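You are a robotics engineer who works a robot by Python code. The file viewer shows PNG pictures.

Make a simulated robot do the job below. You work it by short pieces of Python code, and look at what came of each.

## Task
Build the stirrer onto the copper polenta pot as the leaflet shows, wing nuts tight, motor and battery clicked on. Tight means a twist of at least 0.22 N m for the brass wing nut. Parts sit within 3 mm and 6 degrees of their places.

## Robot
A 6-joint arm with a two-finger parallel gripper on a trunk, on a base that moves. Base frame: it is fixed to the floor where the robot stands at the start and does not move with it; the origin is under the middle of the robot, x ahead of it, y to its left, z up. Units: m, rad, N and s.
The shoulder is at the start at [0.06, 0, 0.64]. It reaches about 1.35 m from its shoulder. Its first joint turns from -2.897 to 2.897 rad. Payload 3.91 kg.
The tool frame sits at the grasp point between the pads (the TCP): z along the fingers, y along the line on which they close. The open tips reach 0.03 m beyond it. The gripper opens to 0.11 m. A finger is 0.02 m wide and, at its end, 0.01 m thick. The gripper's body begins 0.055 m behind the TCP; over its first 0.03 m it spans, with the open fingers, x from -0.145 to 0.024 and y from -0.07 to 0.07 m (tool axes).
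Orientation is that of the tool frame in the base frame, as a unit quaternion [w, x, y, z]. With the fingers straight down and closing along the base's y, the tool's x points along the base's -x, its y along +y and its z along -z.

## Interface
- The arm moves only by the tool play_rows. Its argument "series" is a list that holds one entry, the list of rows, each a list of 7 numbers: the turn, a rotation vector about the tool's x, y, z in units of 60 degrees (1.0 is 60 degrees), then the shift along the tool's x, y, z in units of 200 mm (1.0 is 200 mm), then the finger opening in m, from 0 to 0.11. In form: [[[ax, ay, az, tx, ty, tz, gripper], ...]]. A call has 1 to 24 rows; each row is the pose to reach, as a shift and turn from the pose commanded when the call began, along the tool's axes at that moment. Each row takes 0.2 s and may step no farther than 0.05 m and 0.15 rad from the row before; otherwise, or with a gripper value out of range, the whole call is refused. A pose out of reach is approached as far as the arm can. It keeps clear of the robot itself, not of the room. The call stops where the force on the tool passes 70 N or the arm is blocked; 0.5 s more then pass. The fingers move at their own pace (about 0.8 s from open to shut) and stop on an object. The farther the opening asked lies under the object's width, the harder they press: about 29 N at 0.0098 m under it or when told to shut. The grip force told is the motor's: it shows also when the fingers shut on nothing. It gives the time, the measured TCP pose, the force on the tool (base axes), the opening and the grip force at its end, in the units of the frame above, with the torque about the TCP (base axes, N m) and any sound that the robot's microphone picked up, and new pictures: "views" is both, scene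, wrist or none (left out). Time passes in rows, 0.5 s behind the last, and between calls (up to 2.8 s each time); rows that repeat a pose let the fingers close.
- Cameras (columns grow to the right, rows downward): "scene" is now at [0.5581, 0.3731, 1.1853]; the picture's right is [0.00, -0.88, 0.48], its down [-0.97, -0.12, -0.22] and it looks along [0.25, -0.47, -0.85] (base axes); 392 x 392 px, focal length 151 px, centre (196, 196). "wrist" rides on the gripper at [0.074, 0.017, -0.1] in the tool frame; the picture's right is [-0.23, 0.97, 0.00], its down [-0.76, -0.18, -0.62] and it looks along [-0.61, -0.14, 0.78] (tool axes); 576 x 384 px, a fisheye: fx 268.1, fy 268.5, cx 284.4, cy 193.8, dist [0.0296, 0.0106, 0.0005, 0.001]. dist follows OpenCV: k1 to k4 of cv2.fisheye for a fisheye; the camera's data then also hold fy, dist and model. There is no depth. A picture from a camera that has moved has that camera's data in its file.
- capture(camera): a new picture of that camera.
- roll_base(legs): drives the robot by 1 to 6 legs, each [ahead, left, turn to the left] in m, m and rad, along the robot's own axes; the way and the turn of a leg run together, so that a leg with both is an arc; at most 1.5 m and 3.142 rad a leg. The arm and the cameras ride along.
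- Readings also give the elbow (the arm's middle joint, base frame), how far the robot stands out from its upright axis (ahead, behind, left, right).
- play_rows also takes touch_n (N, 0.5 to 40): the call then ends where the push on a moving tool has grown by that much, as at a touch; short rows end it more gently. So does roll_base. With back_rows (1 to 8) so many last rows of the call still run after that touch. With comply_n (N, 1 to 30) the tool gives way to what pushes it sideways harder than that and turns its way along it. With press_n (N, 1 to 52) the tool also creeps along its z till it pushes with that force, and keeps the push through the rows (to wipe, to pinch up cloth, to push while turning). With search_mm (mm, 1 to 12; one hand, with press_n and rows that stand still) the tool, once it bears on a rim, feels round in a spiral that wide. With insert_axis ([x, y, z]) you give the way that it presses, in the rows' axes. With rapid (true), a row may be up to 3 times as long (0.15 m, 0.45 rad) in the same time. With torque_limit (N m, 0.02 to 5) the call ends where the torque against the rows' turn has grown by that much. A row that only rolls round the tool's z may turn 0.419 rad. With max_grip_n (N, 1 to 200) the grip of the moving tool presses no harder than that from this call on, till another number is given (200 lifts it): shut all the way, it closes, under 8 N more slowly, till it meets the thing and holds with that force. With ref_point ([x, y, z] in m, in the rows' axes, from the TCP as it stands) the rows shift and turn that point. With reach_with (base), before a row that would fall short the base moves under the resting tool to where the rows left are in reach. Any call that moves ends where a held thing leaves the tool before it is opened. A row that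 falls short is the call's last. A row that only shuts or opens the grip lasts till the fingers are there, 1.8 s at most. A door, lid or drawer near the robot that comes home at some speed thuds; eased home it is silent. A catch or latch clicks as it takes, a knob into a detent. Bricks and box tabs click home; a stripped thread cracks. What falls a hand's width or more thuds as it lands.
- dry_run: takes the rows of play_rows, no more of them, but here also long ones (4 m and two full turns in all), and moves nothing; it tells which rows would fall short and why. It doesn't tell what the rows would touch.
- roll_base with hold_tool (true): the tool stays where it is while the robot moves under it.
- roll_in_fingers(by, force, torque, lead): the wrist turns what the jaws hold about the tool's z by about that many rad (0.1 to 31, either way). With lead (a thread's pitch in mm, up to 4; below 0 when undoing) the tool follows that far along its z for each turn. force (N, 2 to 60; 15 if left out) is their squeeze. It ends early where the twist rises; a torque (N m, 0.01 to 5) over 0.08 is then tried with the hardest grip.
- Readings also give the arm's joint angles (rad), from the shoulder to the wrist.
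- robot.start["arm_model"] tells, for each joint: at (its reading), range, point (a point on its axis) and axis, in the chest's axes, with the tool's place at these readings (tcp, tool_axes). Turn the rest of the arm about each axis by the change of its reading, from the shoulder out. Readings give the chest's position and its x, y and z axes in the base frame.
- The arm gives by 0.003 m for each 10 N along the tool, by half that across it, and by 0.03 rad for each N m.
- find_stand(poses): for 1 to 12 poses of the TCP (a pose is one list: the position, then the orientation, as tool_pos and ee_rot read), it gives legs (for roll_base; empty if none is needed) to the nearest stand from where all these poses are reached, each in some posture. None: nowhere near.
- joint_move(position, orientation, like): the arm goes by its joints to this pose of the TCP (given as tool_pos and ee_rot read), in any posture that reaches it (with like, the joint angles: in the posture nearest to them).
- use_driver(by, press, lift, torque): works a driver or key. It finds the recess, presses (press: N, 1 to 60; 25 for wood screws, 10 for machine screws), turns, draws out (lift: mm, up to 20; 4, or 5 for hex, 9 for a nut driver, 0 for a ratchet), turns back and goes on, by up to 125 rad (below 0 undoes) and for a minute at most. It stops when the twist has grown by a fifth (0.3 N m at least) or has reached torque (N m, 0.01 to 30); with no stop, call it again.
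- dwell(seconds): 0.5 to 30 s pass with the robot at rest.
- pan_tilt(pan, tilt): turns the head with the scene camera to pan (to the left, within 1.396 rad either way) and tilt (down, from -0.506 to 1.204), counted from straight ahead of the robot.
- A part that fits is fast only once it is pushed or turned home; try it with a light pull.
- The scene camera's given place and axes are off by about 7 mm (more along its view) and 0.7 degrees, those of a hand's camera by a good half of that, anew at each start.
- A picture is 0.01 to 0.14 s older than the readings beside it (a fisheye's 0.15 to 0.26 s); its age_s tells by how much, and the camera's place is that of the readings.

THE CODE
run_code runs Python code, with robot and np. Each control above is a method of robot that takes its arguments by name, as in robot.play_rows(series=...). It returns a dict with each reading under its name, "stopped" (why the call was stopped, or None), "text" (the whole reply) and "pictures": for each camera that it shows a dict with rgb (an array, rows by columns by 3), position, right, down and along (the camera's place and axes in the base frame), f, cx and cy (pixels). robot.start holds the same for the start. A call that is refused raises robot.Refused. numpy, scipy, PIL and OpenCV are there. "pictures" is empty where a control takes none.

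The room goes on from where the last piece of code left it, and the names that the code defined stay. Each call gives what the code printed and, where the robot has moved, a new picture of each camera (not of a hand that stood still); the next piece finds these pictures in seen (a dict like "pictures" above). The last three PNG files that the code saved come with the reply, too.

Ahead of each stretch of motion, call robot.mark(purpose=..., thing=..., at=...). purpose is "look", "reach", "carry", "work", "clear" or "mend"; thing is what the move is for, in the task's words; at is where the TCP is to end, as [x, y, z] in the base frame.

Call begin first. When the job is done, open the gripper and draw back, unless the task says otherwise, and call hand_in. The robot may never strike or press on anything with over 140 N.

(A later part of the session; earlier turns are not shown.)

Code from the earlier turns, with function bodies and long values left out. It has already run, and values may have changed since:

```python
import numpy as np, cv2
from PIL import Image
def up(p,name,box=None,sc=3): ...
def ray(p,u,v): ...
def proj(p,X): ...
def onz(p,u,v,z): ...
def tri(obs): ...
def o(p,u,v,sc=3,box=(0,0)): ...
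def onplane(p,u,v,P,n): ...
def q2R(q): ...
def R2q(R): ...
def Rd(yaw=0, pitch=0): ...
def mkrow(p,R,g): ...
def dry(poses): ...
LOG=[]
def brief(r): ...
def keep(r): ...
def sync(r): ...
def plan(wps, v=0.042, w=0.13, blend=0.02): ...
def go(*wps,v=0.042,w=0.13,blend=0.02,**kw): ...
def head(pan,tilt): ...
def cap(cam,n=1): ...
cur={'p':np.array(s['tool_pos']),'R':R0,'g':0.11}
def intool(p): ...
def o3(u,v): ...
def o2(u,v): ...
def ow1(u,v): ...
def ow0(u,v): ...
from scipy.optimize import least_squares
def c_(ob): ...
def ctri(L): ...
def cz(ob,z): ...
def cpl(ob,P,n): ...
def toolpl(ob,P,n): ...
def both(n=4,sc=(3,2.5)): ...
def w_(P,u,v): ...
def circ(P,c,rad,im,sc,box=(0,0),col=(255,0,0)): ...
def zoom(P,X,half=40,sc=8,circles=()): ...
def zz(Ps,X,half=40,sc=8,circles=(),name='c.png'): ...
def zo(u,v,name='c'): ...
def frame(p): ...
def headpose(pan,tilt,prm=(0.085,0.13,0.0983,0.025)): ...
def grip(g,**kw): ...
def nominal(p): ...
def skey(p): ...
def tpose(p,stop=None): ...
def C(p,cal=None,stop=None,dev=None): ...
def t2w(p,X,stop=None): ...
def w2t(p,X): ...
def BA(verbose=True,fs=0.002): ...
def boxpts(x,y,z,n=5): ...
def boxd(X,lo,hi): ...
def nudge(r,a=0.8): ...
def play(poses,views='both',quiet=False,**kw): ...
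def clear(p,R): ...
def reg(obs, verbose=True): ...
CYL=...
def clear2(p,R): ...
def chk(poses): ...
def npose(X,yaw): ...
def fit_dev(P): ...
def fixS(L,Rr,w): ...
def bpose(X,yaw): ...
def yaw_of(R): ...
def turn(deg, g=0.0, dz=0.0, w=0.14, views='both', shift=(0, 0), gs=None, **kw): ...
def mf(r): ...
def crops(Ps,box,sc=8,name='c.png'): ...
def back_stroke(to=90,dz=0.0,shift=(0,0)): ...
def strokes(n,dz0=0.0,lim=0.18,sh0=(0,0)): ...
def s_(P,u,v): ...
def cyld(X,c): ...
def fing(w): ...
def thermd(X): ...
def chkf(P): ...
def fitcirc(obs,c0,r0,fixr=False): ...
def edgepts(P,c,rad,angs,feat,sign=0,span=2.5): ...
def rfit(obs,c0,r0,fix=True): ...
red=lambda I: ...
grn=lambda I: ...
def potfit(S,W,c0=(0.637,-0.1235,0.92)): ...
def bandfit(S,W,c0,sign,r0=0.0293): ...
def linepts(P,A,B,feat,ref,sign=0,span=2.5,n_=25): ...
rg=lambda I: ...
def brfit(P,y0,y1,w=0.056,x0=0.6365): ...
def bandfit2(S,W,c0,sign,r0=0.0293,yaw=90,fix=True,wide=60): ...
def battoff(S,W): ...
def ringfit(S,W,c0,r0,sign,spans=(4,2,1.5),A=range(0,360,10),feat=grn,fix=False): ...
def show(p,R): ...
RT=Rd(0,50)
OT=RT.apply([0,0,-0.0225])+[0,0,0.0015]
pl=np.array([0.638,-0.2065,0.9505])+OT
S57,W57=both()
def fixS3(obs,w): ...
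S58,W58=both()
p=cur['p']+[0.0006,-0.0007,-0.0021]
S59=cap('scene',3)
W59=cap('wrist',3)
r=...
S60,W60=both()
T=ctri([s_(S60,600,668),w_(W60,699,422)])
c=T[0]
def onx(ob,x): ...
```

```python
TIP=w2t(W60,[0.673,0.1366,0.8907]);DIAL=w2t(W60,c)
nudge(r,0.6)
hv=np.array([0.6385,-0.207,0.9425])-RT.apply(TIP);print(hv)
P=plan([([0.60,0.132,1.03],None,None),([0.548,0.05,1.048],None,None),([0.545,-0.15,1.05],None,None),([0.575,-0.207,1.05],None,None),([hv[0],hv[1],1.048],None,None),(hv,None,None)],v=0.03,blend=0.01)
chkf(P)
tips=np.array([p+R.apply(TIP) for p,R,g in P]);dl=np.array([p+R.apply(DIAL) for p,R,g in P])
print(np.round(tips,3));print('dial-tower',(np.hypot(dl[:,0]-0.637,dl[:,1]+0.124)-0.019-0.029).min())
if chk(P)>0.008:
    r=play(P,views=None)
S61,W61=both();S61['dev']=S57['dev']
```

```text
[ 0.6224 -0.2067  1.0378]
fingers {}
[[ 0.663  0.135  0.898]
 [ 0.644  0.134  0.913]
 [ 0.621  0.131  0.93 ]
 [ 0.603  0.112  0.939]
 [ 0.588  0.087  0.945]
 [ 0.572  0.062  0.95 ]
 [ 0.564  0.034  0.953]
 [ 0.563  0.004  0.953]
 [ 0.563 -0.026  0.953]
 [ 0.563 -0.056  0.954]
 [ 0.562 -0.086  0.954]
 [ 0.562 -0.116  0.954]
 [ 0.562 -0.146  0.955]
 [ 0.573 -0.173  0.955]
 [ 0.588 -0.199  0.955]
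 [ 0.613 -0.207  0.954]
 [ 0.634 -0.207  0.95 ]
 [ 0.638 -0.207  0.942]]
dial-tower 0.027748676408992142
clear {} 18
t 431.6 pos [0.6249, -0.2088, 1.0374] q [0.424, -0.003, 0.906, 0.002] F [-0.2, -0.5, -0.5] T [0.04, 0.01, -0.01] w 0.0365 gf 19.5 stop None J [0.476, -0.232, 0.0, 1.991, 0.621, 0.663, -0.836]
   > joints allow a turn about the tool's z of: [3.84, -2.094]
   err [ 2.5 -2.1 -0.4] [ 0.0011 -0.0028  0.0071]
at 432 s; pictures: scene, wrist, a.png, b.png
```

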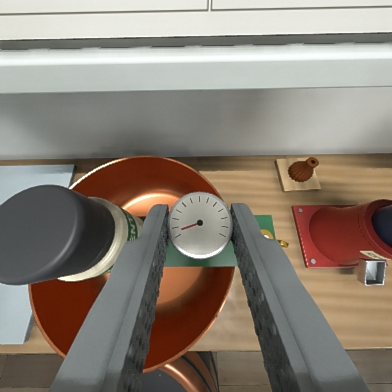

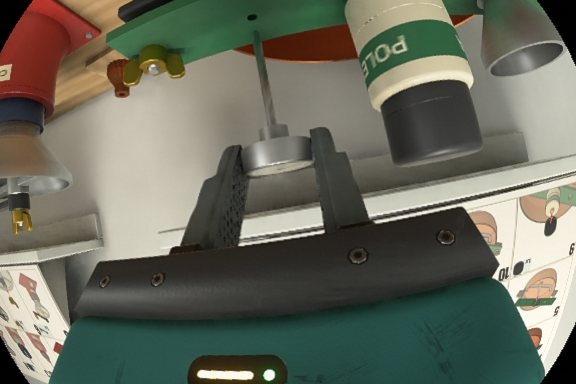

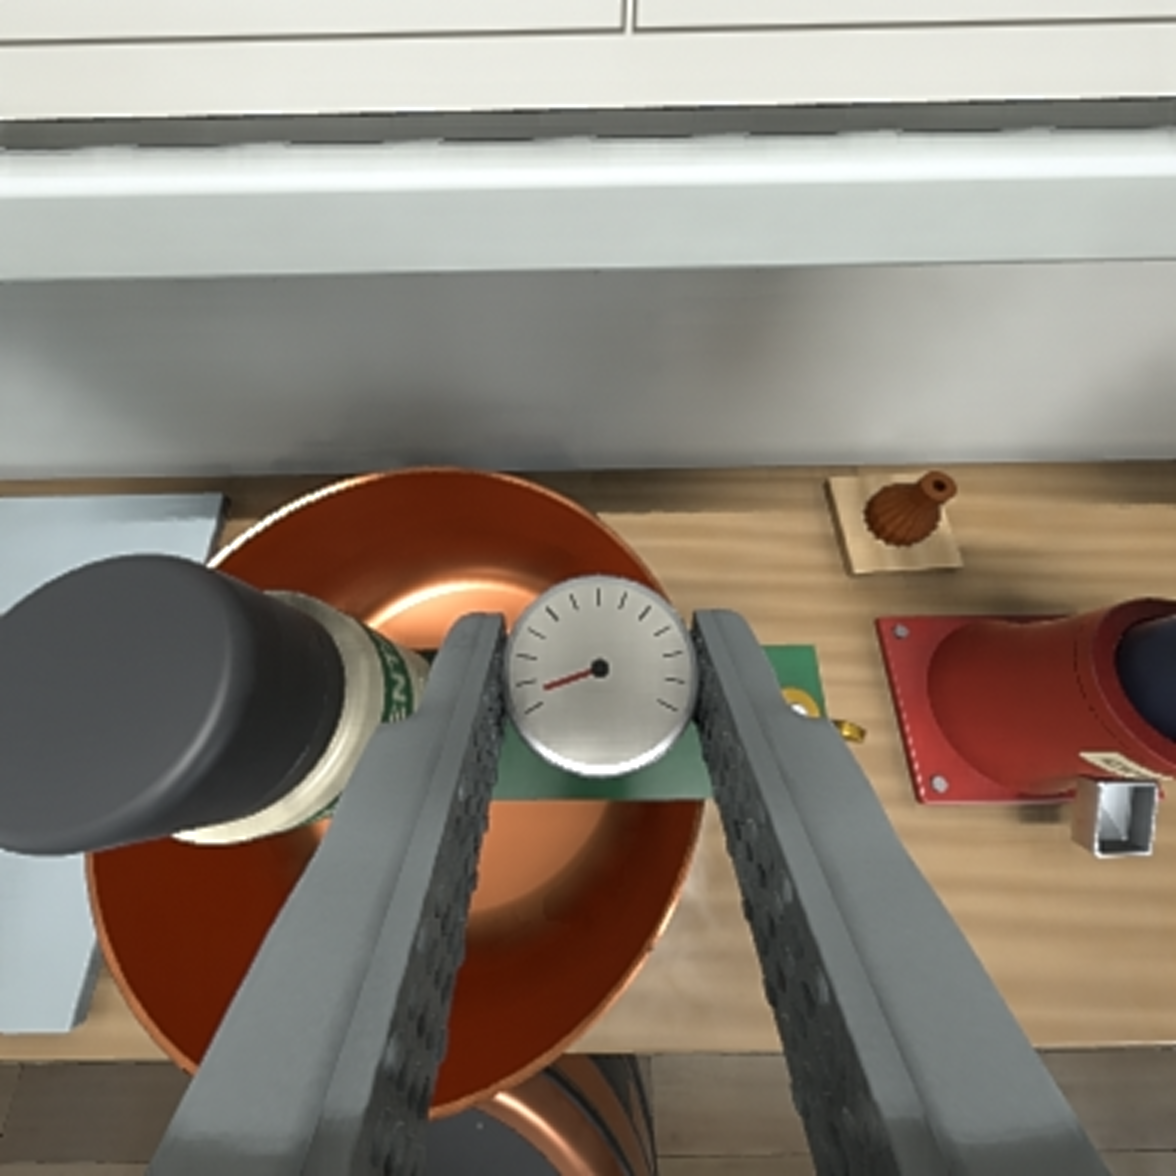

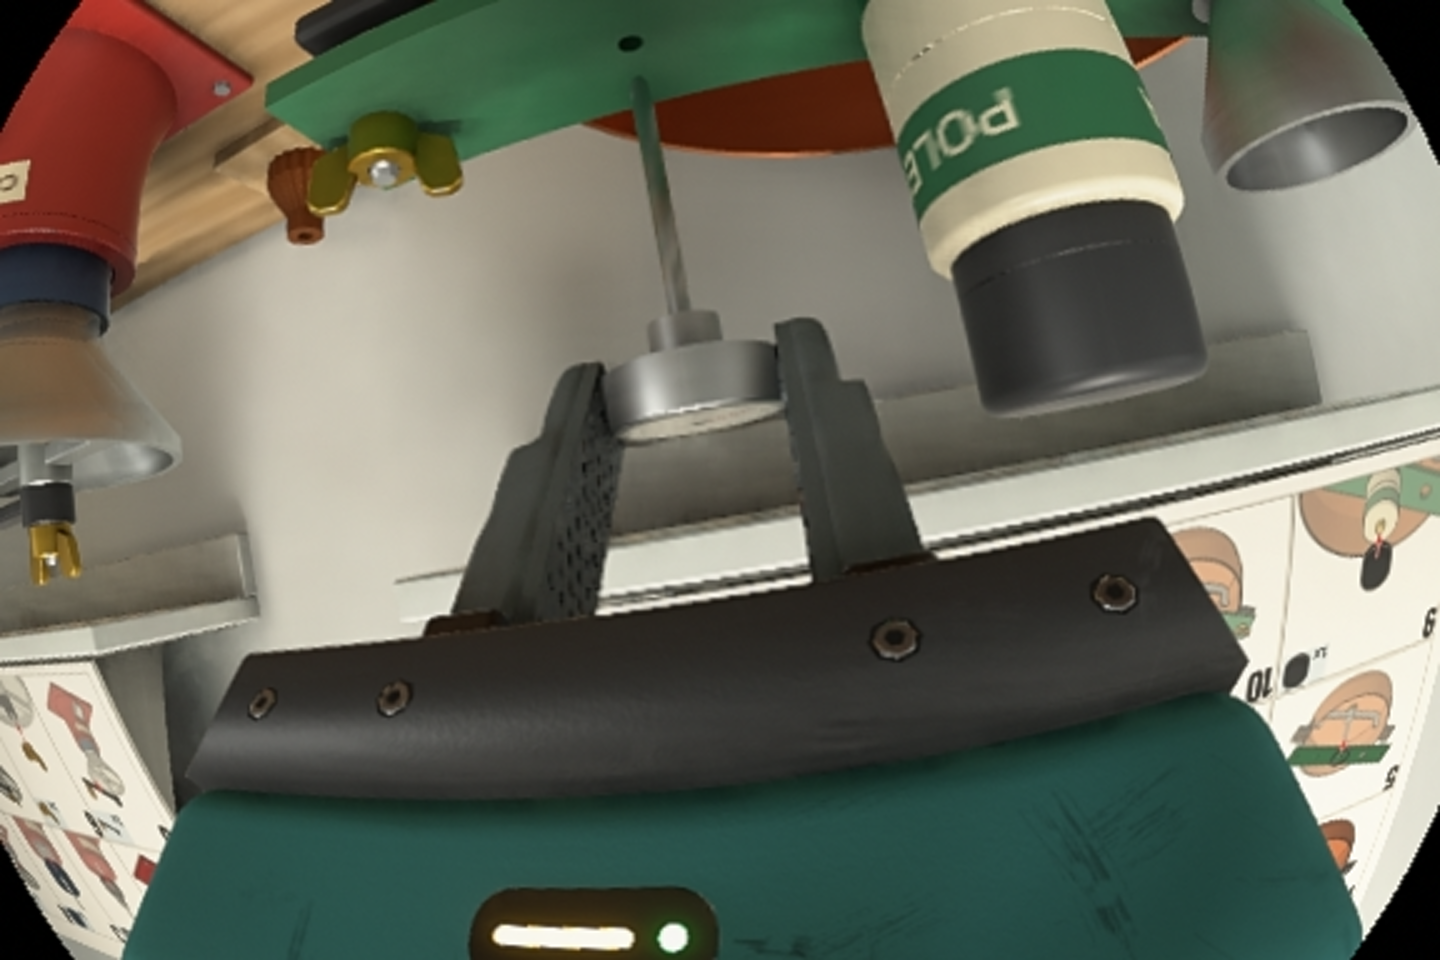

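```python
for z in (0.933,0.9345,0.936):
    print(z,'near',cz(s_(S61,600,799),z),'far',cz(s_(S61,790,646),z),cz(s_(S61,420,649),z),'hole',cz(w_(W61,630,43.5),z),'wfar',cz(w_(W61,700,92),z),cz(w_(W61,560,128),z))
print('corner',ctri([s_(S61,814,645),w_(W61,350,208)]))
print('wingtip',ctri([s_(S61,857,731),w_(W61,322,208)]),'stud',ctri([s_(S61,800,712),w_(W61,384,176)]))
print('tip',t2w(W61,TIP),'dial',t2w(W61,DIAL))
# calibration by the little peg seen in both pairs
Image.fromarray(np.vstack([np.hstack([cv2.resize(P_['rgb'][y:y+50,x:x+50],None,fx=12,fy=12,interpolation=cv2.INTER_CUBIC) for P_,x,y in row]) for row in (((S59,65,140),(W59,400,45)),((S60,95,165),(W60,380,0)))])).save('c.png')
```

```text
0.933 near [ 0.6097 -0.2098  0.933 ] far [ 0.666  -0.2873  0.933 ] [ 0.6654 -0.1373  0.933 ] hole [ 0.6388 -0.209   0.933 ] wfar [ 0.6675 -0.1959  0.933 ] [ 0.6671 -0.2373  0.933 ]
0.9345 near [ 0.6099 -0.2097  0.9345] far [ 0.6656 -0.2866  0.9345] [ 0.6651 -0.1379  0.9345] hole [ 0.637  -0.2087  0.9345] wfar [ 0.6653 -0.1958  0.9345] [ 0.6649 -0.2367  0.9345]
0.936 near [ 0.61   -0.2097  0.936 ] far [ 0.6653 -0.286   0.936 ] [ 0.6648 -0.1385  0.936 ] hole [ 0.6352 -0.2085  0.936 ] wfar [ 0.6632 -0.1957  0.936 ] [ 0.6628 -0.2361  0.936 ]
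corner (array([ 0.6636, -0.3014,  0.9367]), [6.1, 6.1])
wingtip (array([ 0.6324, -0.2952,  0.9548]), [0.4, 0.4]) stud (array([ 0.6392, -0.2798,  0.9483]), [0.7, 0.7])
tip [ 0.6413 -0.2089  0.9421] dial [ 0.6411 -0.2086  1.0293]
at 432 s; pictures: c.png
```

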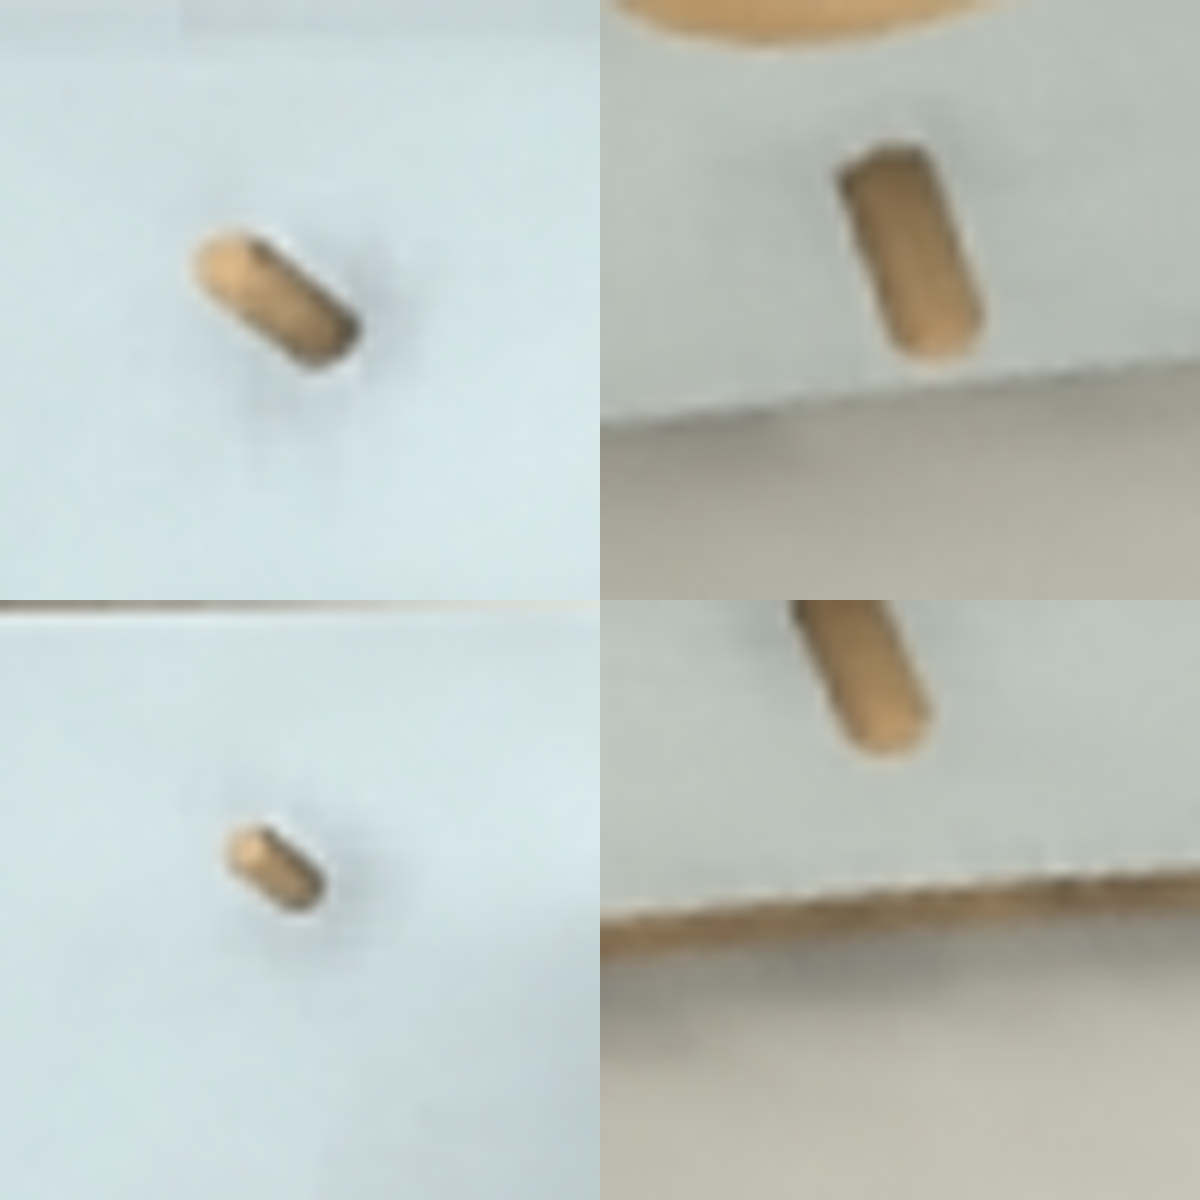

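```python
p59=ctri([o(S59,226,264,12,(65,140)),o(W59,937-600,335,12,(400,45))]);p60=ctri([o(S60,249,850-600,12,(95,165)),o(W60,888-600,725-600,12,(380,0))]);print(p59,p60)
d59=t2w(W59,DIAL);print('dial59',d59,'dial60',t2w(W60,DIAL),'tip59',t2w(W59,TIP))
hole=d59-[0,0,0.022]+(p60[0]-p59[0]);print('pred hole in 60',hole,'obs',cz(w_(W60,634,52),hole[2]))
# tilt of the dial from its outline in the wrist view
def ring3(P,c,ax,rad,im,sc,box,col):
    e1=np.cross(ax,[0,1,0]);e1/=np.linalg.norm(e1);e2=np.cross(ax,e1)
    for t in np.linspace(0,2*np.pi,48,endpoint=False):
        u,v=proj(C(P),c+rad*(np.cos(t)*e1+np.sin(t)*e2));cv2.circle(im,(int((u-box[0]+.5)*sc),int((v-box[1]+.5)*sc)),1,col,-1)
ims=[]
for P_,c_0 in ((W58,np.array([0.6736,0.135,0.9007])),(W61,t2w(W61,DIAL))):
    box=(232,110);im=cv2.resize(P_['rgb'][110:185,232:322],None,fx=9,fy=9,interpolation=cv2.INTER_CUBIC).copy()
    ax=np.array([0,0,1.]);ring3(P_,c_0-0.0005*ax,ax,0.0178,im,9,box,(255,0,0));ring3(P_,c_0-0.012*ax,ax,0.0188,im,9,box,(0,0,255));ring3(P_,c_0-0.022*ax,ax,0.008,im,9,box,(0,200,0));ims.append(im)
Image.fromarray(np.hstack(ims)).save('c.png')
```

```text
(array([0.7622, 0.2755, 0.8265]), [0.5, 0.5]) (array([0.7611, 0.2764, 0.8285]), [0.1, 0.1])
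dial59 [0.6736 0.1344 0.9021] dial60 [0.673  0.1369 0.9779] tip59 [0.6738 0.1343 0.8149]
pred hole in 60 [0.6725 0.1353 0.8822] obs [0.6736 0.1367 0.8822]
at 432 s; pictures: c.png
```

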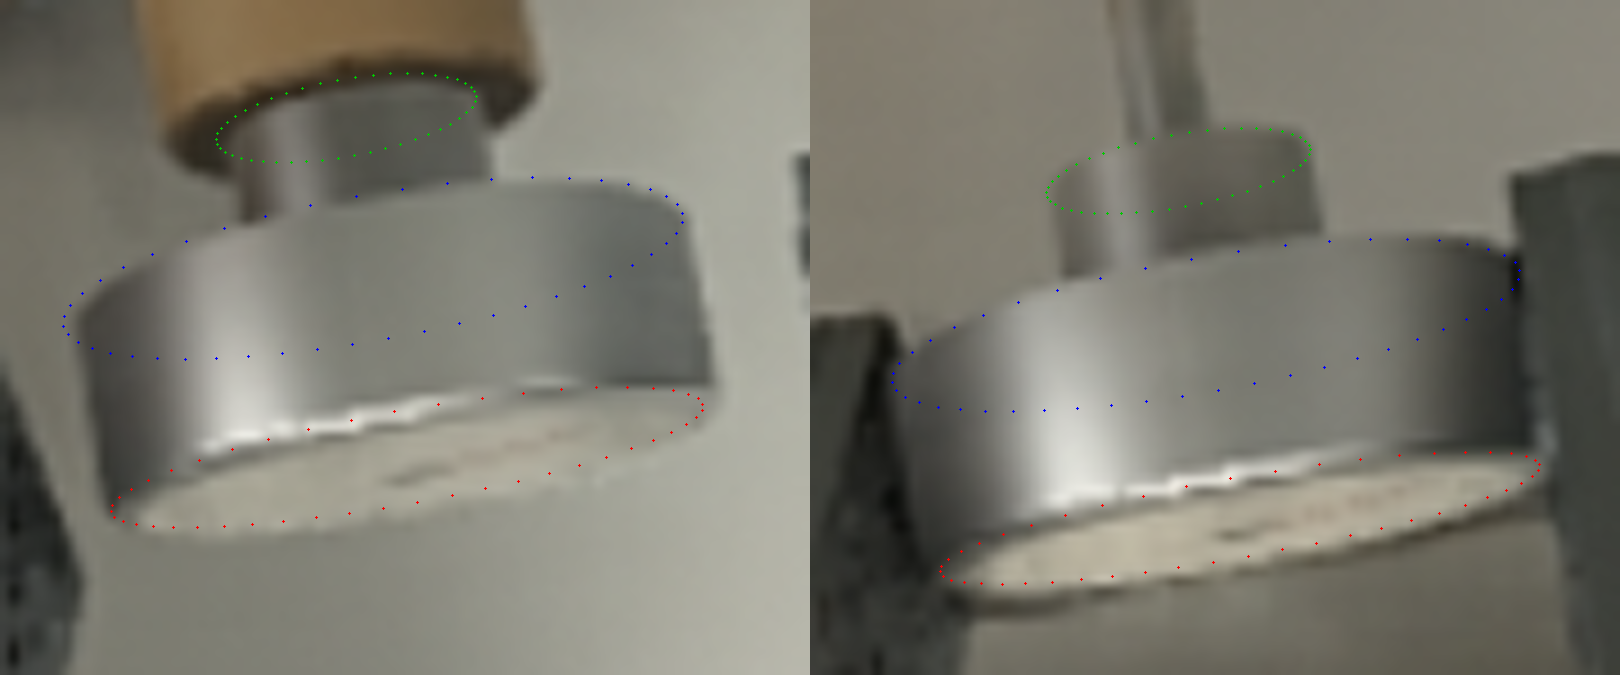

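```python
cur['p']=np.array(r['tool_pos'])
r=go((cur['p']+[-0.0036,0.0001,-0.0055],None,None),v=0.003,touch_n=3,views=None)
S62=cap('scene',4);W62=cap('wrist',4);S62['dev']=S57['dev']
def holefit(S,W):
    x=np.array([0.6376,-0.005,0.9342])
    for sp in (4,2.5,2):
        L=lambda P,s,y0,y1,sg:[(s,q) for q in linepts(P,[x[0]+s*.028+x[1]*(y0+.2088),y0,x[2]],[x[0]+s*.028+x[1]*(y1+.2088),y1,x[2]],rg,np.array([s*.001,0,0]),sg,sp,12)]
        ob=L(S,-1,-0.18,-0.235,1)+L(W,1,-0.165,-0.2,1)
        so=least_squares(lambda q_:np.array([(lambda X:X[0]-q_[0]-x[1]*(X[1]+.2088)-s*.028)(cz(q,q_[1])) for s,q in ob]),x[[0,2]],x_scale=.001,loss='soft_l1',f_scale=.0002);x[[0,2]]=so.x
    return x,len(ob)
print(holefit(S61,W61));hf=holefit(S62,W62);print(hf,'tip',t2w(W62,TIP))
h=np.array([hf[0][0],-0.2088,hf[0][2]])
zz([W62],h+[0,0,0.004],half=22,sc=20,circles=[(h,0.003)])
```

```text
t 432.7 pos [0.6209, -0.2084, 1.0322] q [0.424, -0.003, 0.906, 0.002] F [0.6, -0.2, 0.2] T [-0.01, 0.02, -0.01] w 0.0365 gf 19.9 stop None J [0.48, -0.236, 0.0, 2.004, 0.632, 0.656, -0.85]
   > joints allow a turn about the tool's z of: [3.84, -2.094]
   err [-0.4  0.3  0.3] [ 0.0011 -0.0028  0.0071]
(array([ 0.6377, -0.005 ,  0.9339]), 24)
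(array([ 0.6368, -0.005 ,  0.9337]), 24) tip [ 0.6373 -0.2085  0.9369]
at 433 s; pictures: scene, wrist, c.png
```

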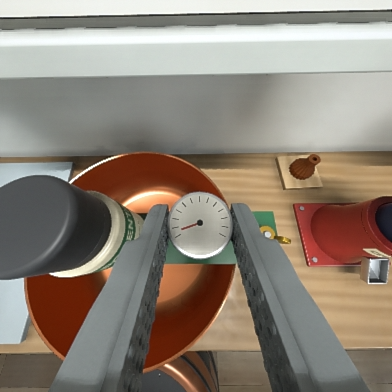

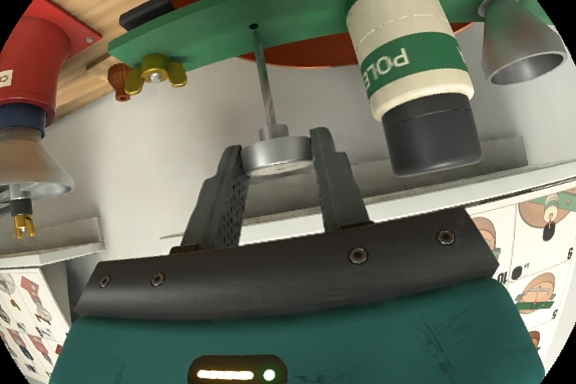

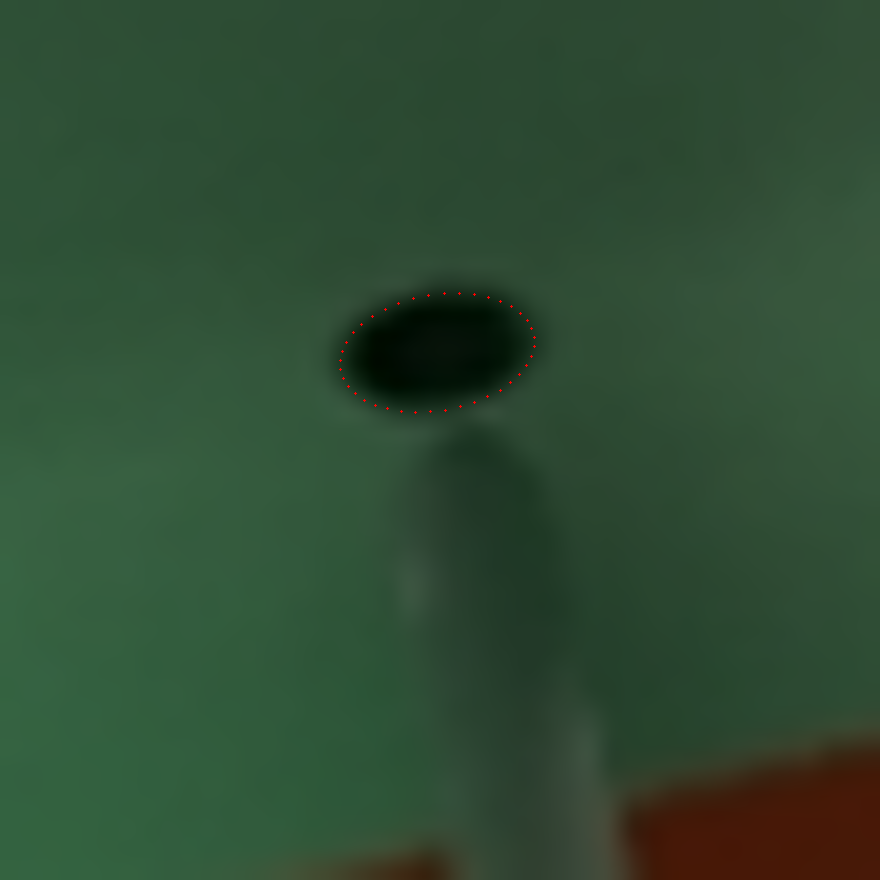

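```python
cur['p']=np.array(r['tool_pos']);p=cur['p']+[-0.0004,-0.0003,0]
Pf=plan([([p[0],p[1],0.962],None,None)],v=0.01);chk(Pf);chkf([(a,b,0.046) for a,b,c_x in Pf])
r=go(([p[0],p[1],p[2]-0.002],None,None),([p[0],p[1],0.984],None,None),v=0.003,blend=0.0005,touch_n=3.5,views=None)
S63,W63=both();S63['dev']=S57['dev']
```

```text
clear {'motor': 0.0229, 'knob': 0.0242} 9
fingers {'sR': 0.0093, 'motor': 0.0166, 'knob': 0.0204}
t 436.9 pos [0.6208, -0.2078, 0.9829] q [0.423, -0.002, 0.906, 0.002] F [-0.2, 0.1, 0.5] T [0.03, -0.02, 0.0] w 0.0365 gf 19.9 stop None J [0.48, -0.222, 0.0, 2.082, 0.712, 0.585, -0.949]
   > joints allow a turn about the tool's z of: [3.84, -2.094]
   err [ 0.3  0.9 -1.1] [ 0.0019 -0.001   0.0053]
at 437 s; pictures: scene, wrist, a.png, b.png
```

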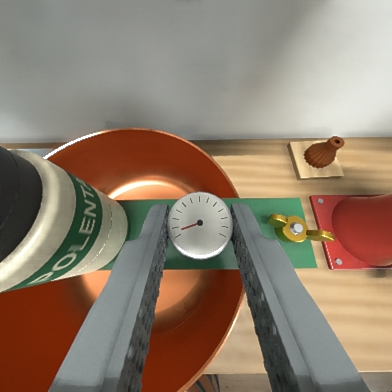

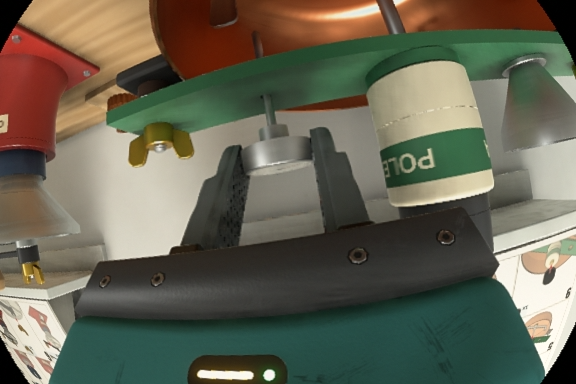

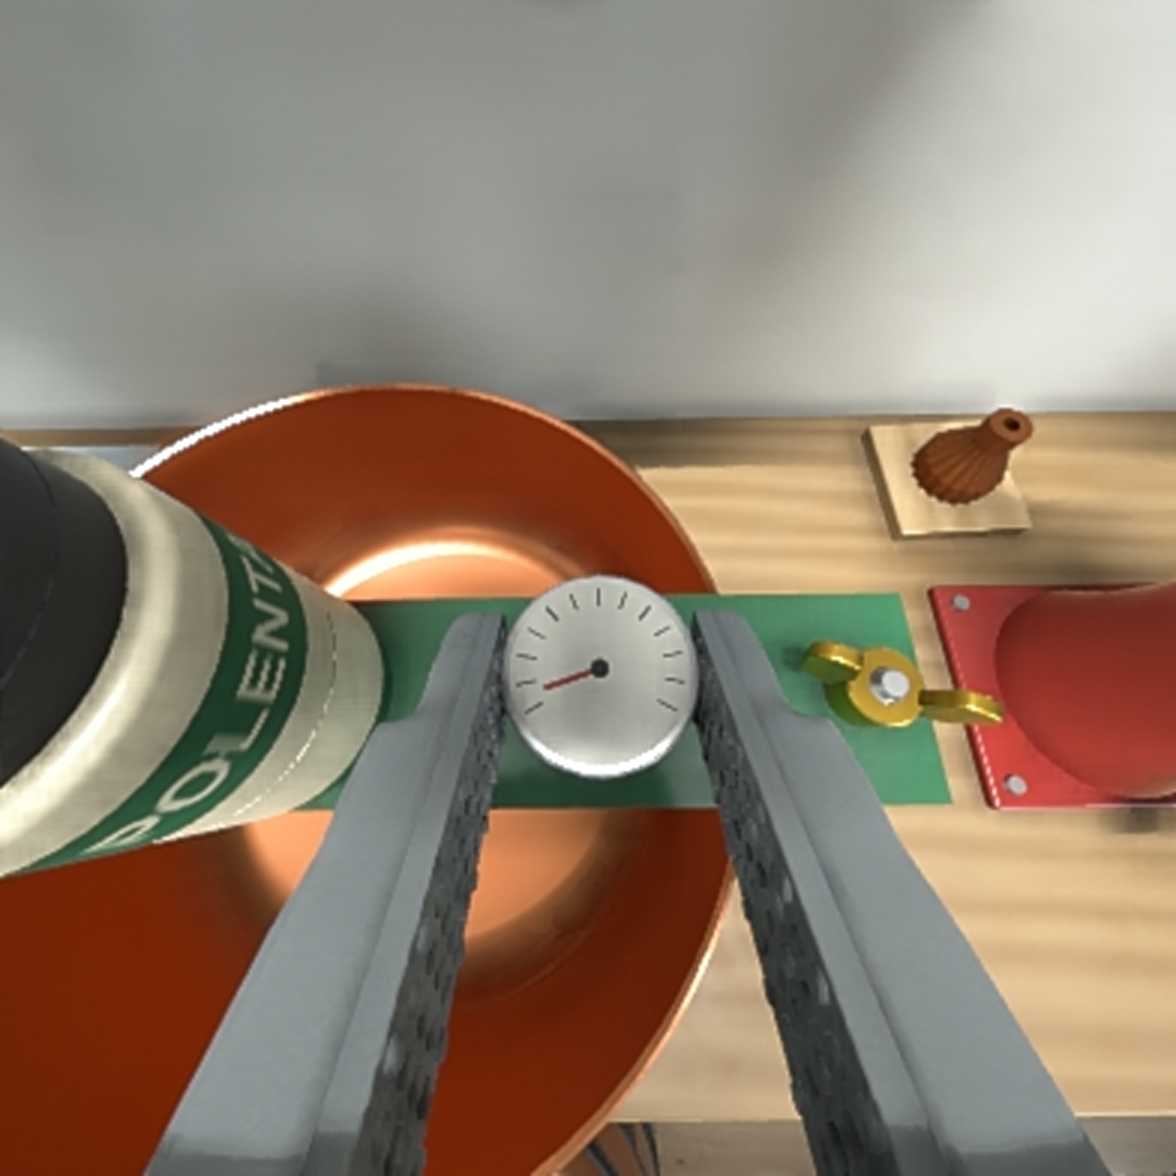

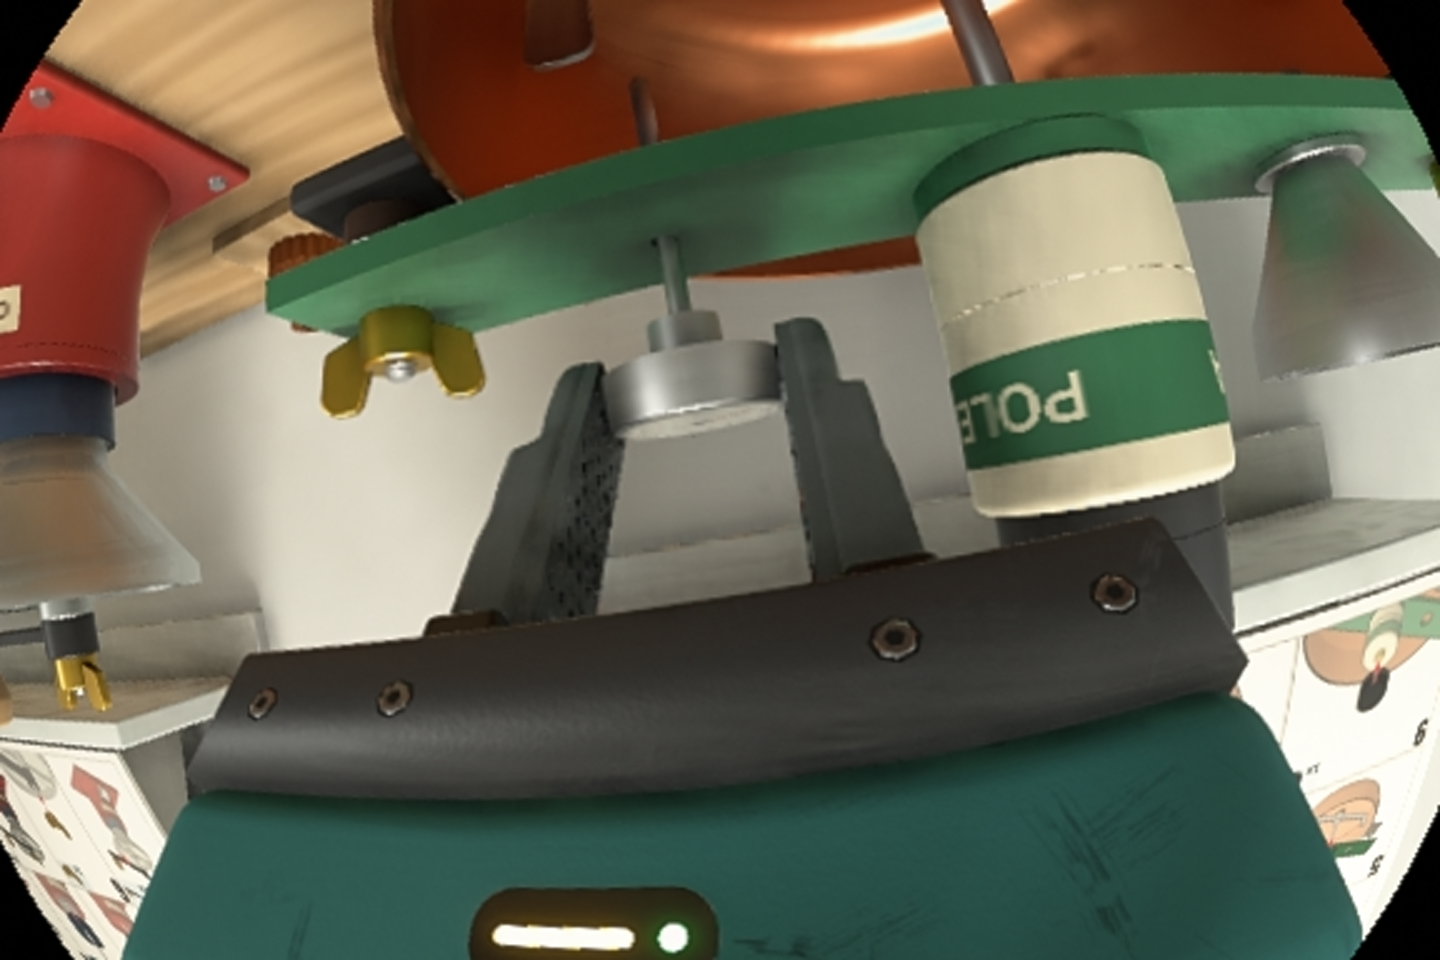

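```python
cur['p']=np.array(r['tool_pos']);p=cur['p']+[0,-0.0004,0]
r=go(([p[0],p[1],0.959],None,None),v=0.002,touch_n=3,views=None)
S64,W64=both();S64['dev']=S57['dev']
```

```text
t 440.0 pos [0.6198, -0.2084, 0.9656] q [0.424, -0.002, 0.906, 0.002] F [-0.6, -0.7, 2.5] T [0.01, -0.04, -0.02] w 0.0365 gf 20.0 stop stopped in row 13: the force on the tool changed by as much as was asked; the commanded pose now lies on the row's line, as far along as the tool got J [0.482, -0.215, 0.0, 2.112, 0.752, 0.559, -0.997]
   > joints allow a turn about the tool's z of: [4.014, -1.92]
   > stopped in row 13: the force on the tool changed by as much as was asked; the commanded pose now lies on the row's line, as far along as the tool got
   err [0. 0. 0.] [ 0.0019 -0.0028  0.0053]
at 440 s; pictures: scene, wrist, a.png, b.png
```

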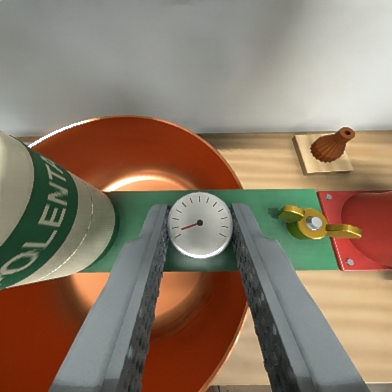

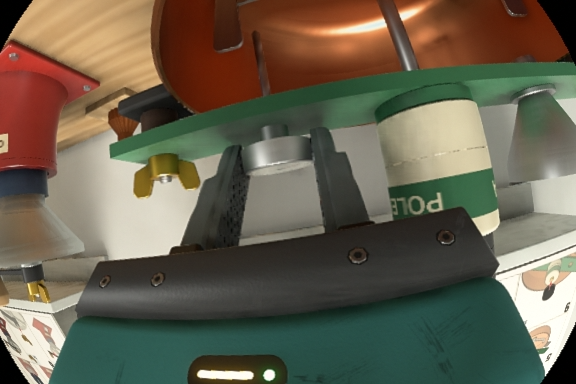

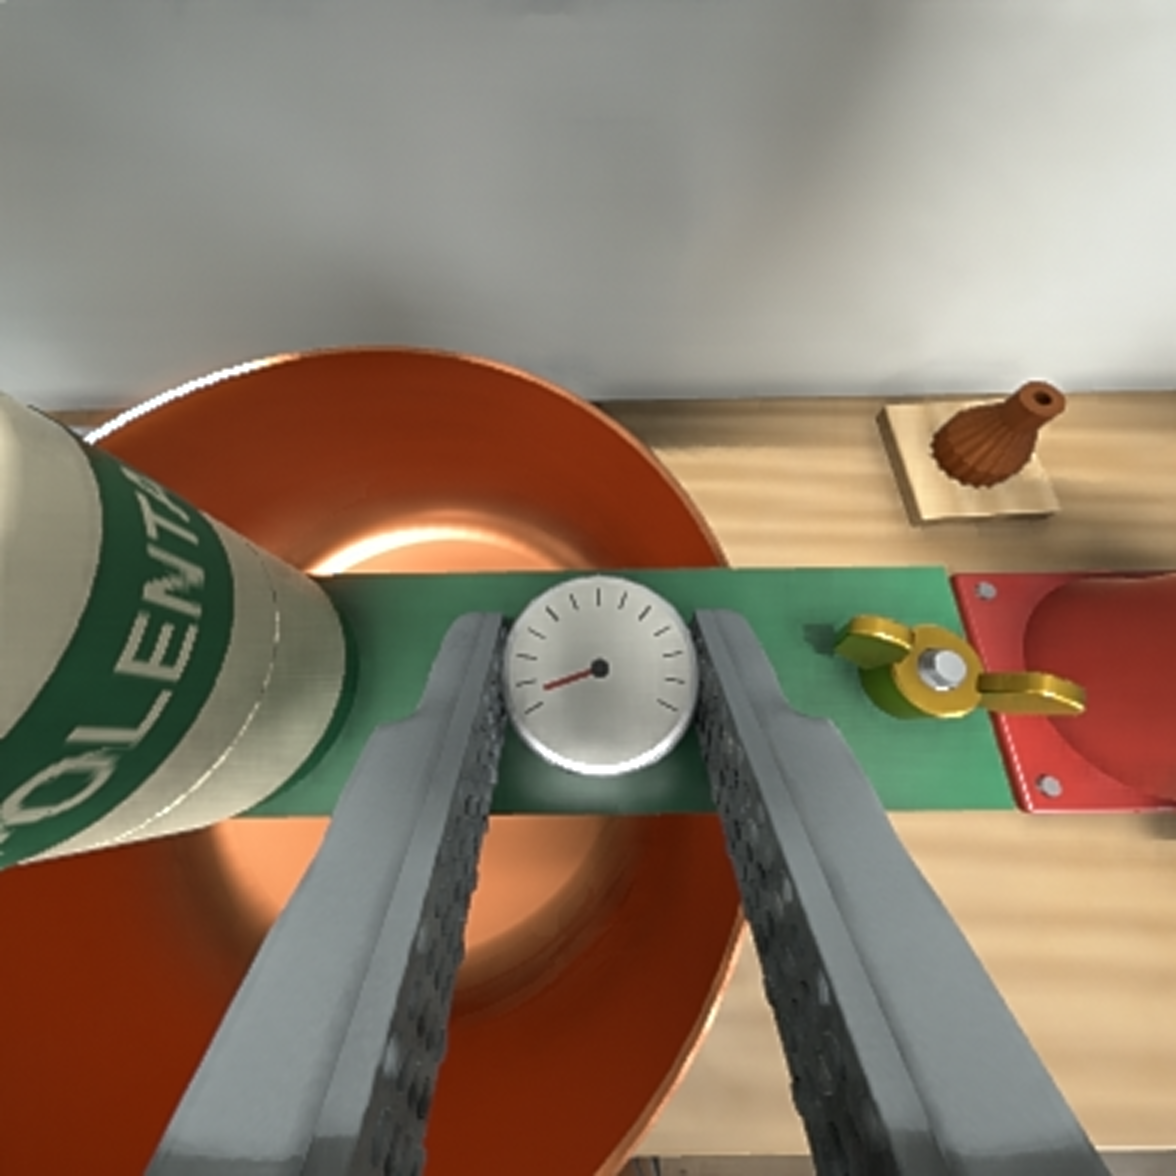

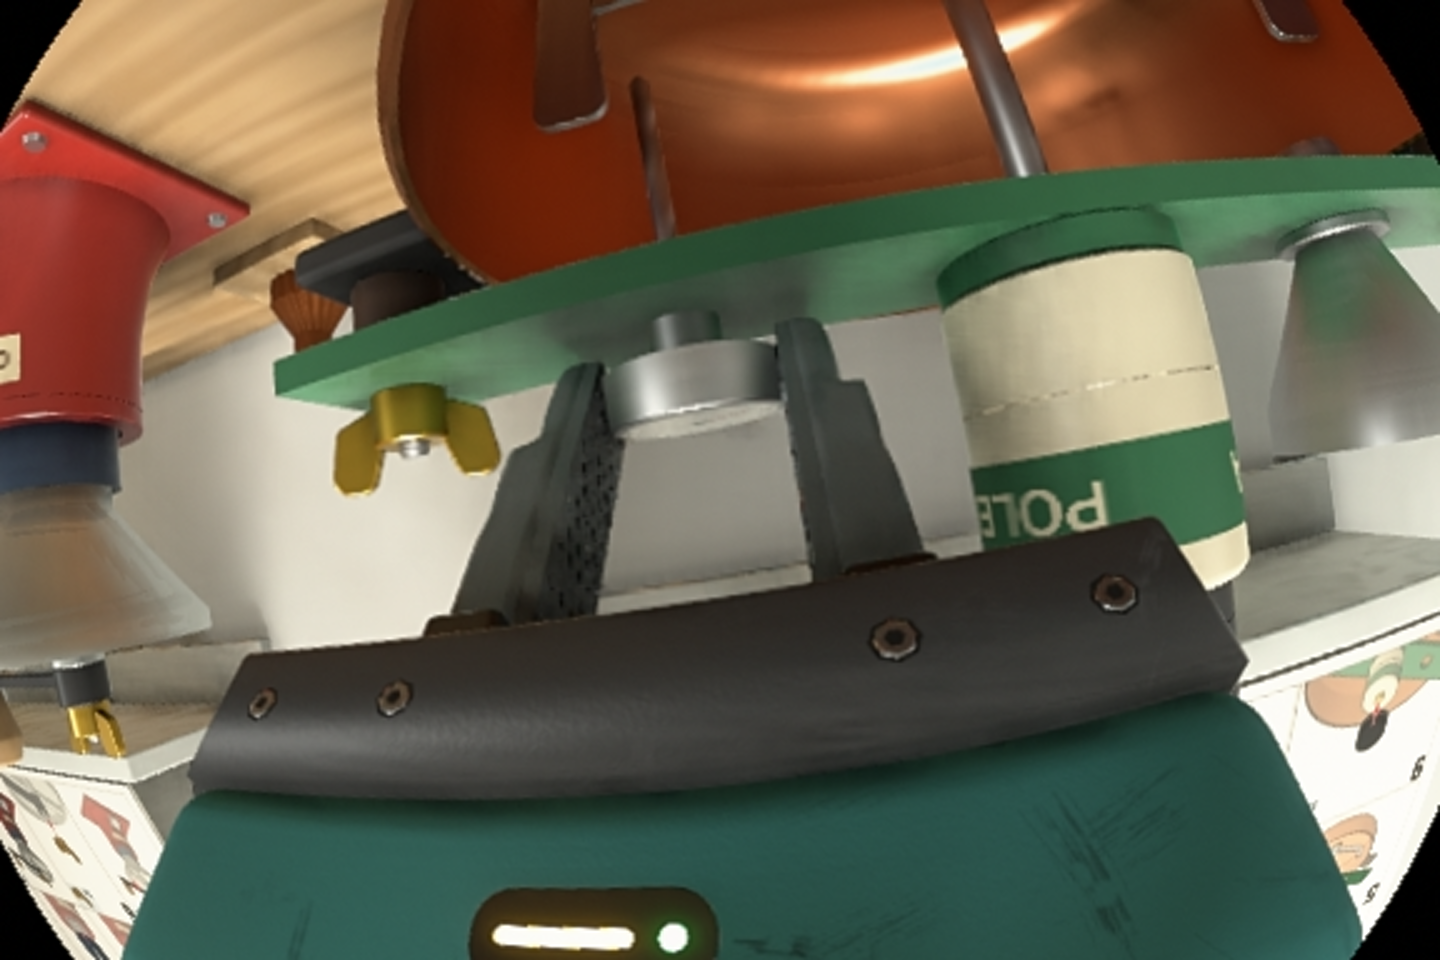

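```python
end=np.array([0.49,-0.17,1.05])
robot.mark(purpose='clear',thing='thermometer',at=[float(x) for x in end])
r=grip(0.047,views=None)
P=plan([(cur['p']+RT.apply([0,0,-0.07]),None,0.047),(end,None,0.08)],v=0.03,blend=0.012)
chkf(P)
if chk(P)>0.008: r=play(P,views=None)
S65,W65=both();S65['dev']=S57['dev']
zz([W65],[0.637,-0.124,0.95],half=150,sc=4)
print([(L.get('time_s'),L.get('heard')) for L in LOG if L.get('heard')])
```

```text
t 440.6 pos [0.6197, -0.2079, 0.9653] q [0.424, -0.002, 0.906, 0.003] F [0.0, -0.1, 0.1] T [0.0, -0.02, 0.0] w 0.0465 gf 0.0 stop None J [0.482, -0.215, 0.0, 2.114, 0.75, 0.559, -0.995]
   > mean force: [-0.11, 0.03, 0.6]
   > joints allow a turn about the tool's z of: [4.014, -1.92]
   err [-0.1  0.5 -0.3] [ 0.0037 -0.0028  0.0062]
fingers {'sR': 0.0091, 'motor': 0.017, 'knob': 0.021}
clear {'knob': 0.0268} 7
t 442.4 pos [0.4875, -0.1685, 1.0511] q [0.426, -0.003, 0.905, 0.003] F [0.2, 0.1, 1.0] T [0.0, 0.01, 0.01] w 0.0802 gf 0.1 stop None J [0.564, -0.476, 0.0, 2.143, 0.632, 0.787, -0.862]
   > joints allow a turn about the tool's z of: [3.84, -2.094]
   err [-2.5  1.5  1.1] [ 0.0029 -0.0072  0.008 ]
[(360.0, 'snap'), (376.6, 'pop'), (381.2, 'snap'), (398.5, 'snap')]
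at 442 s; pictures: scene, wrist, a.png, b.png, c.png
```

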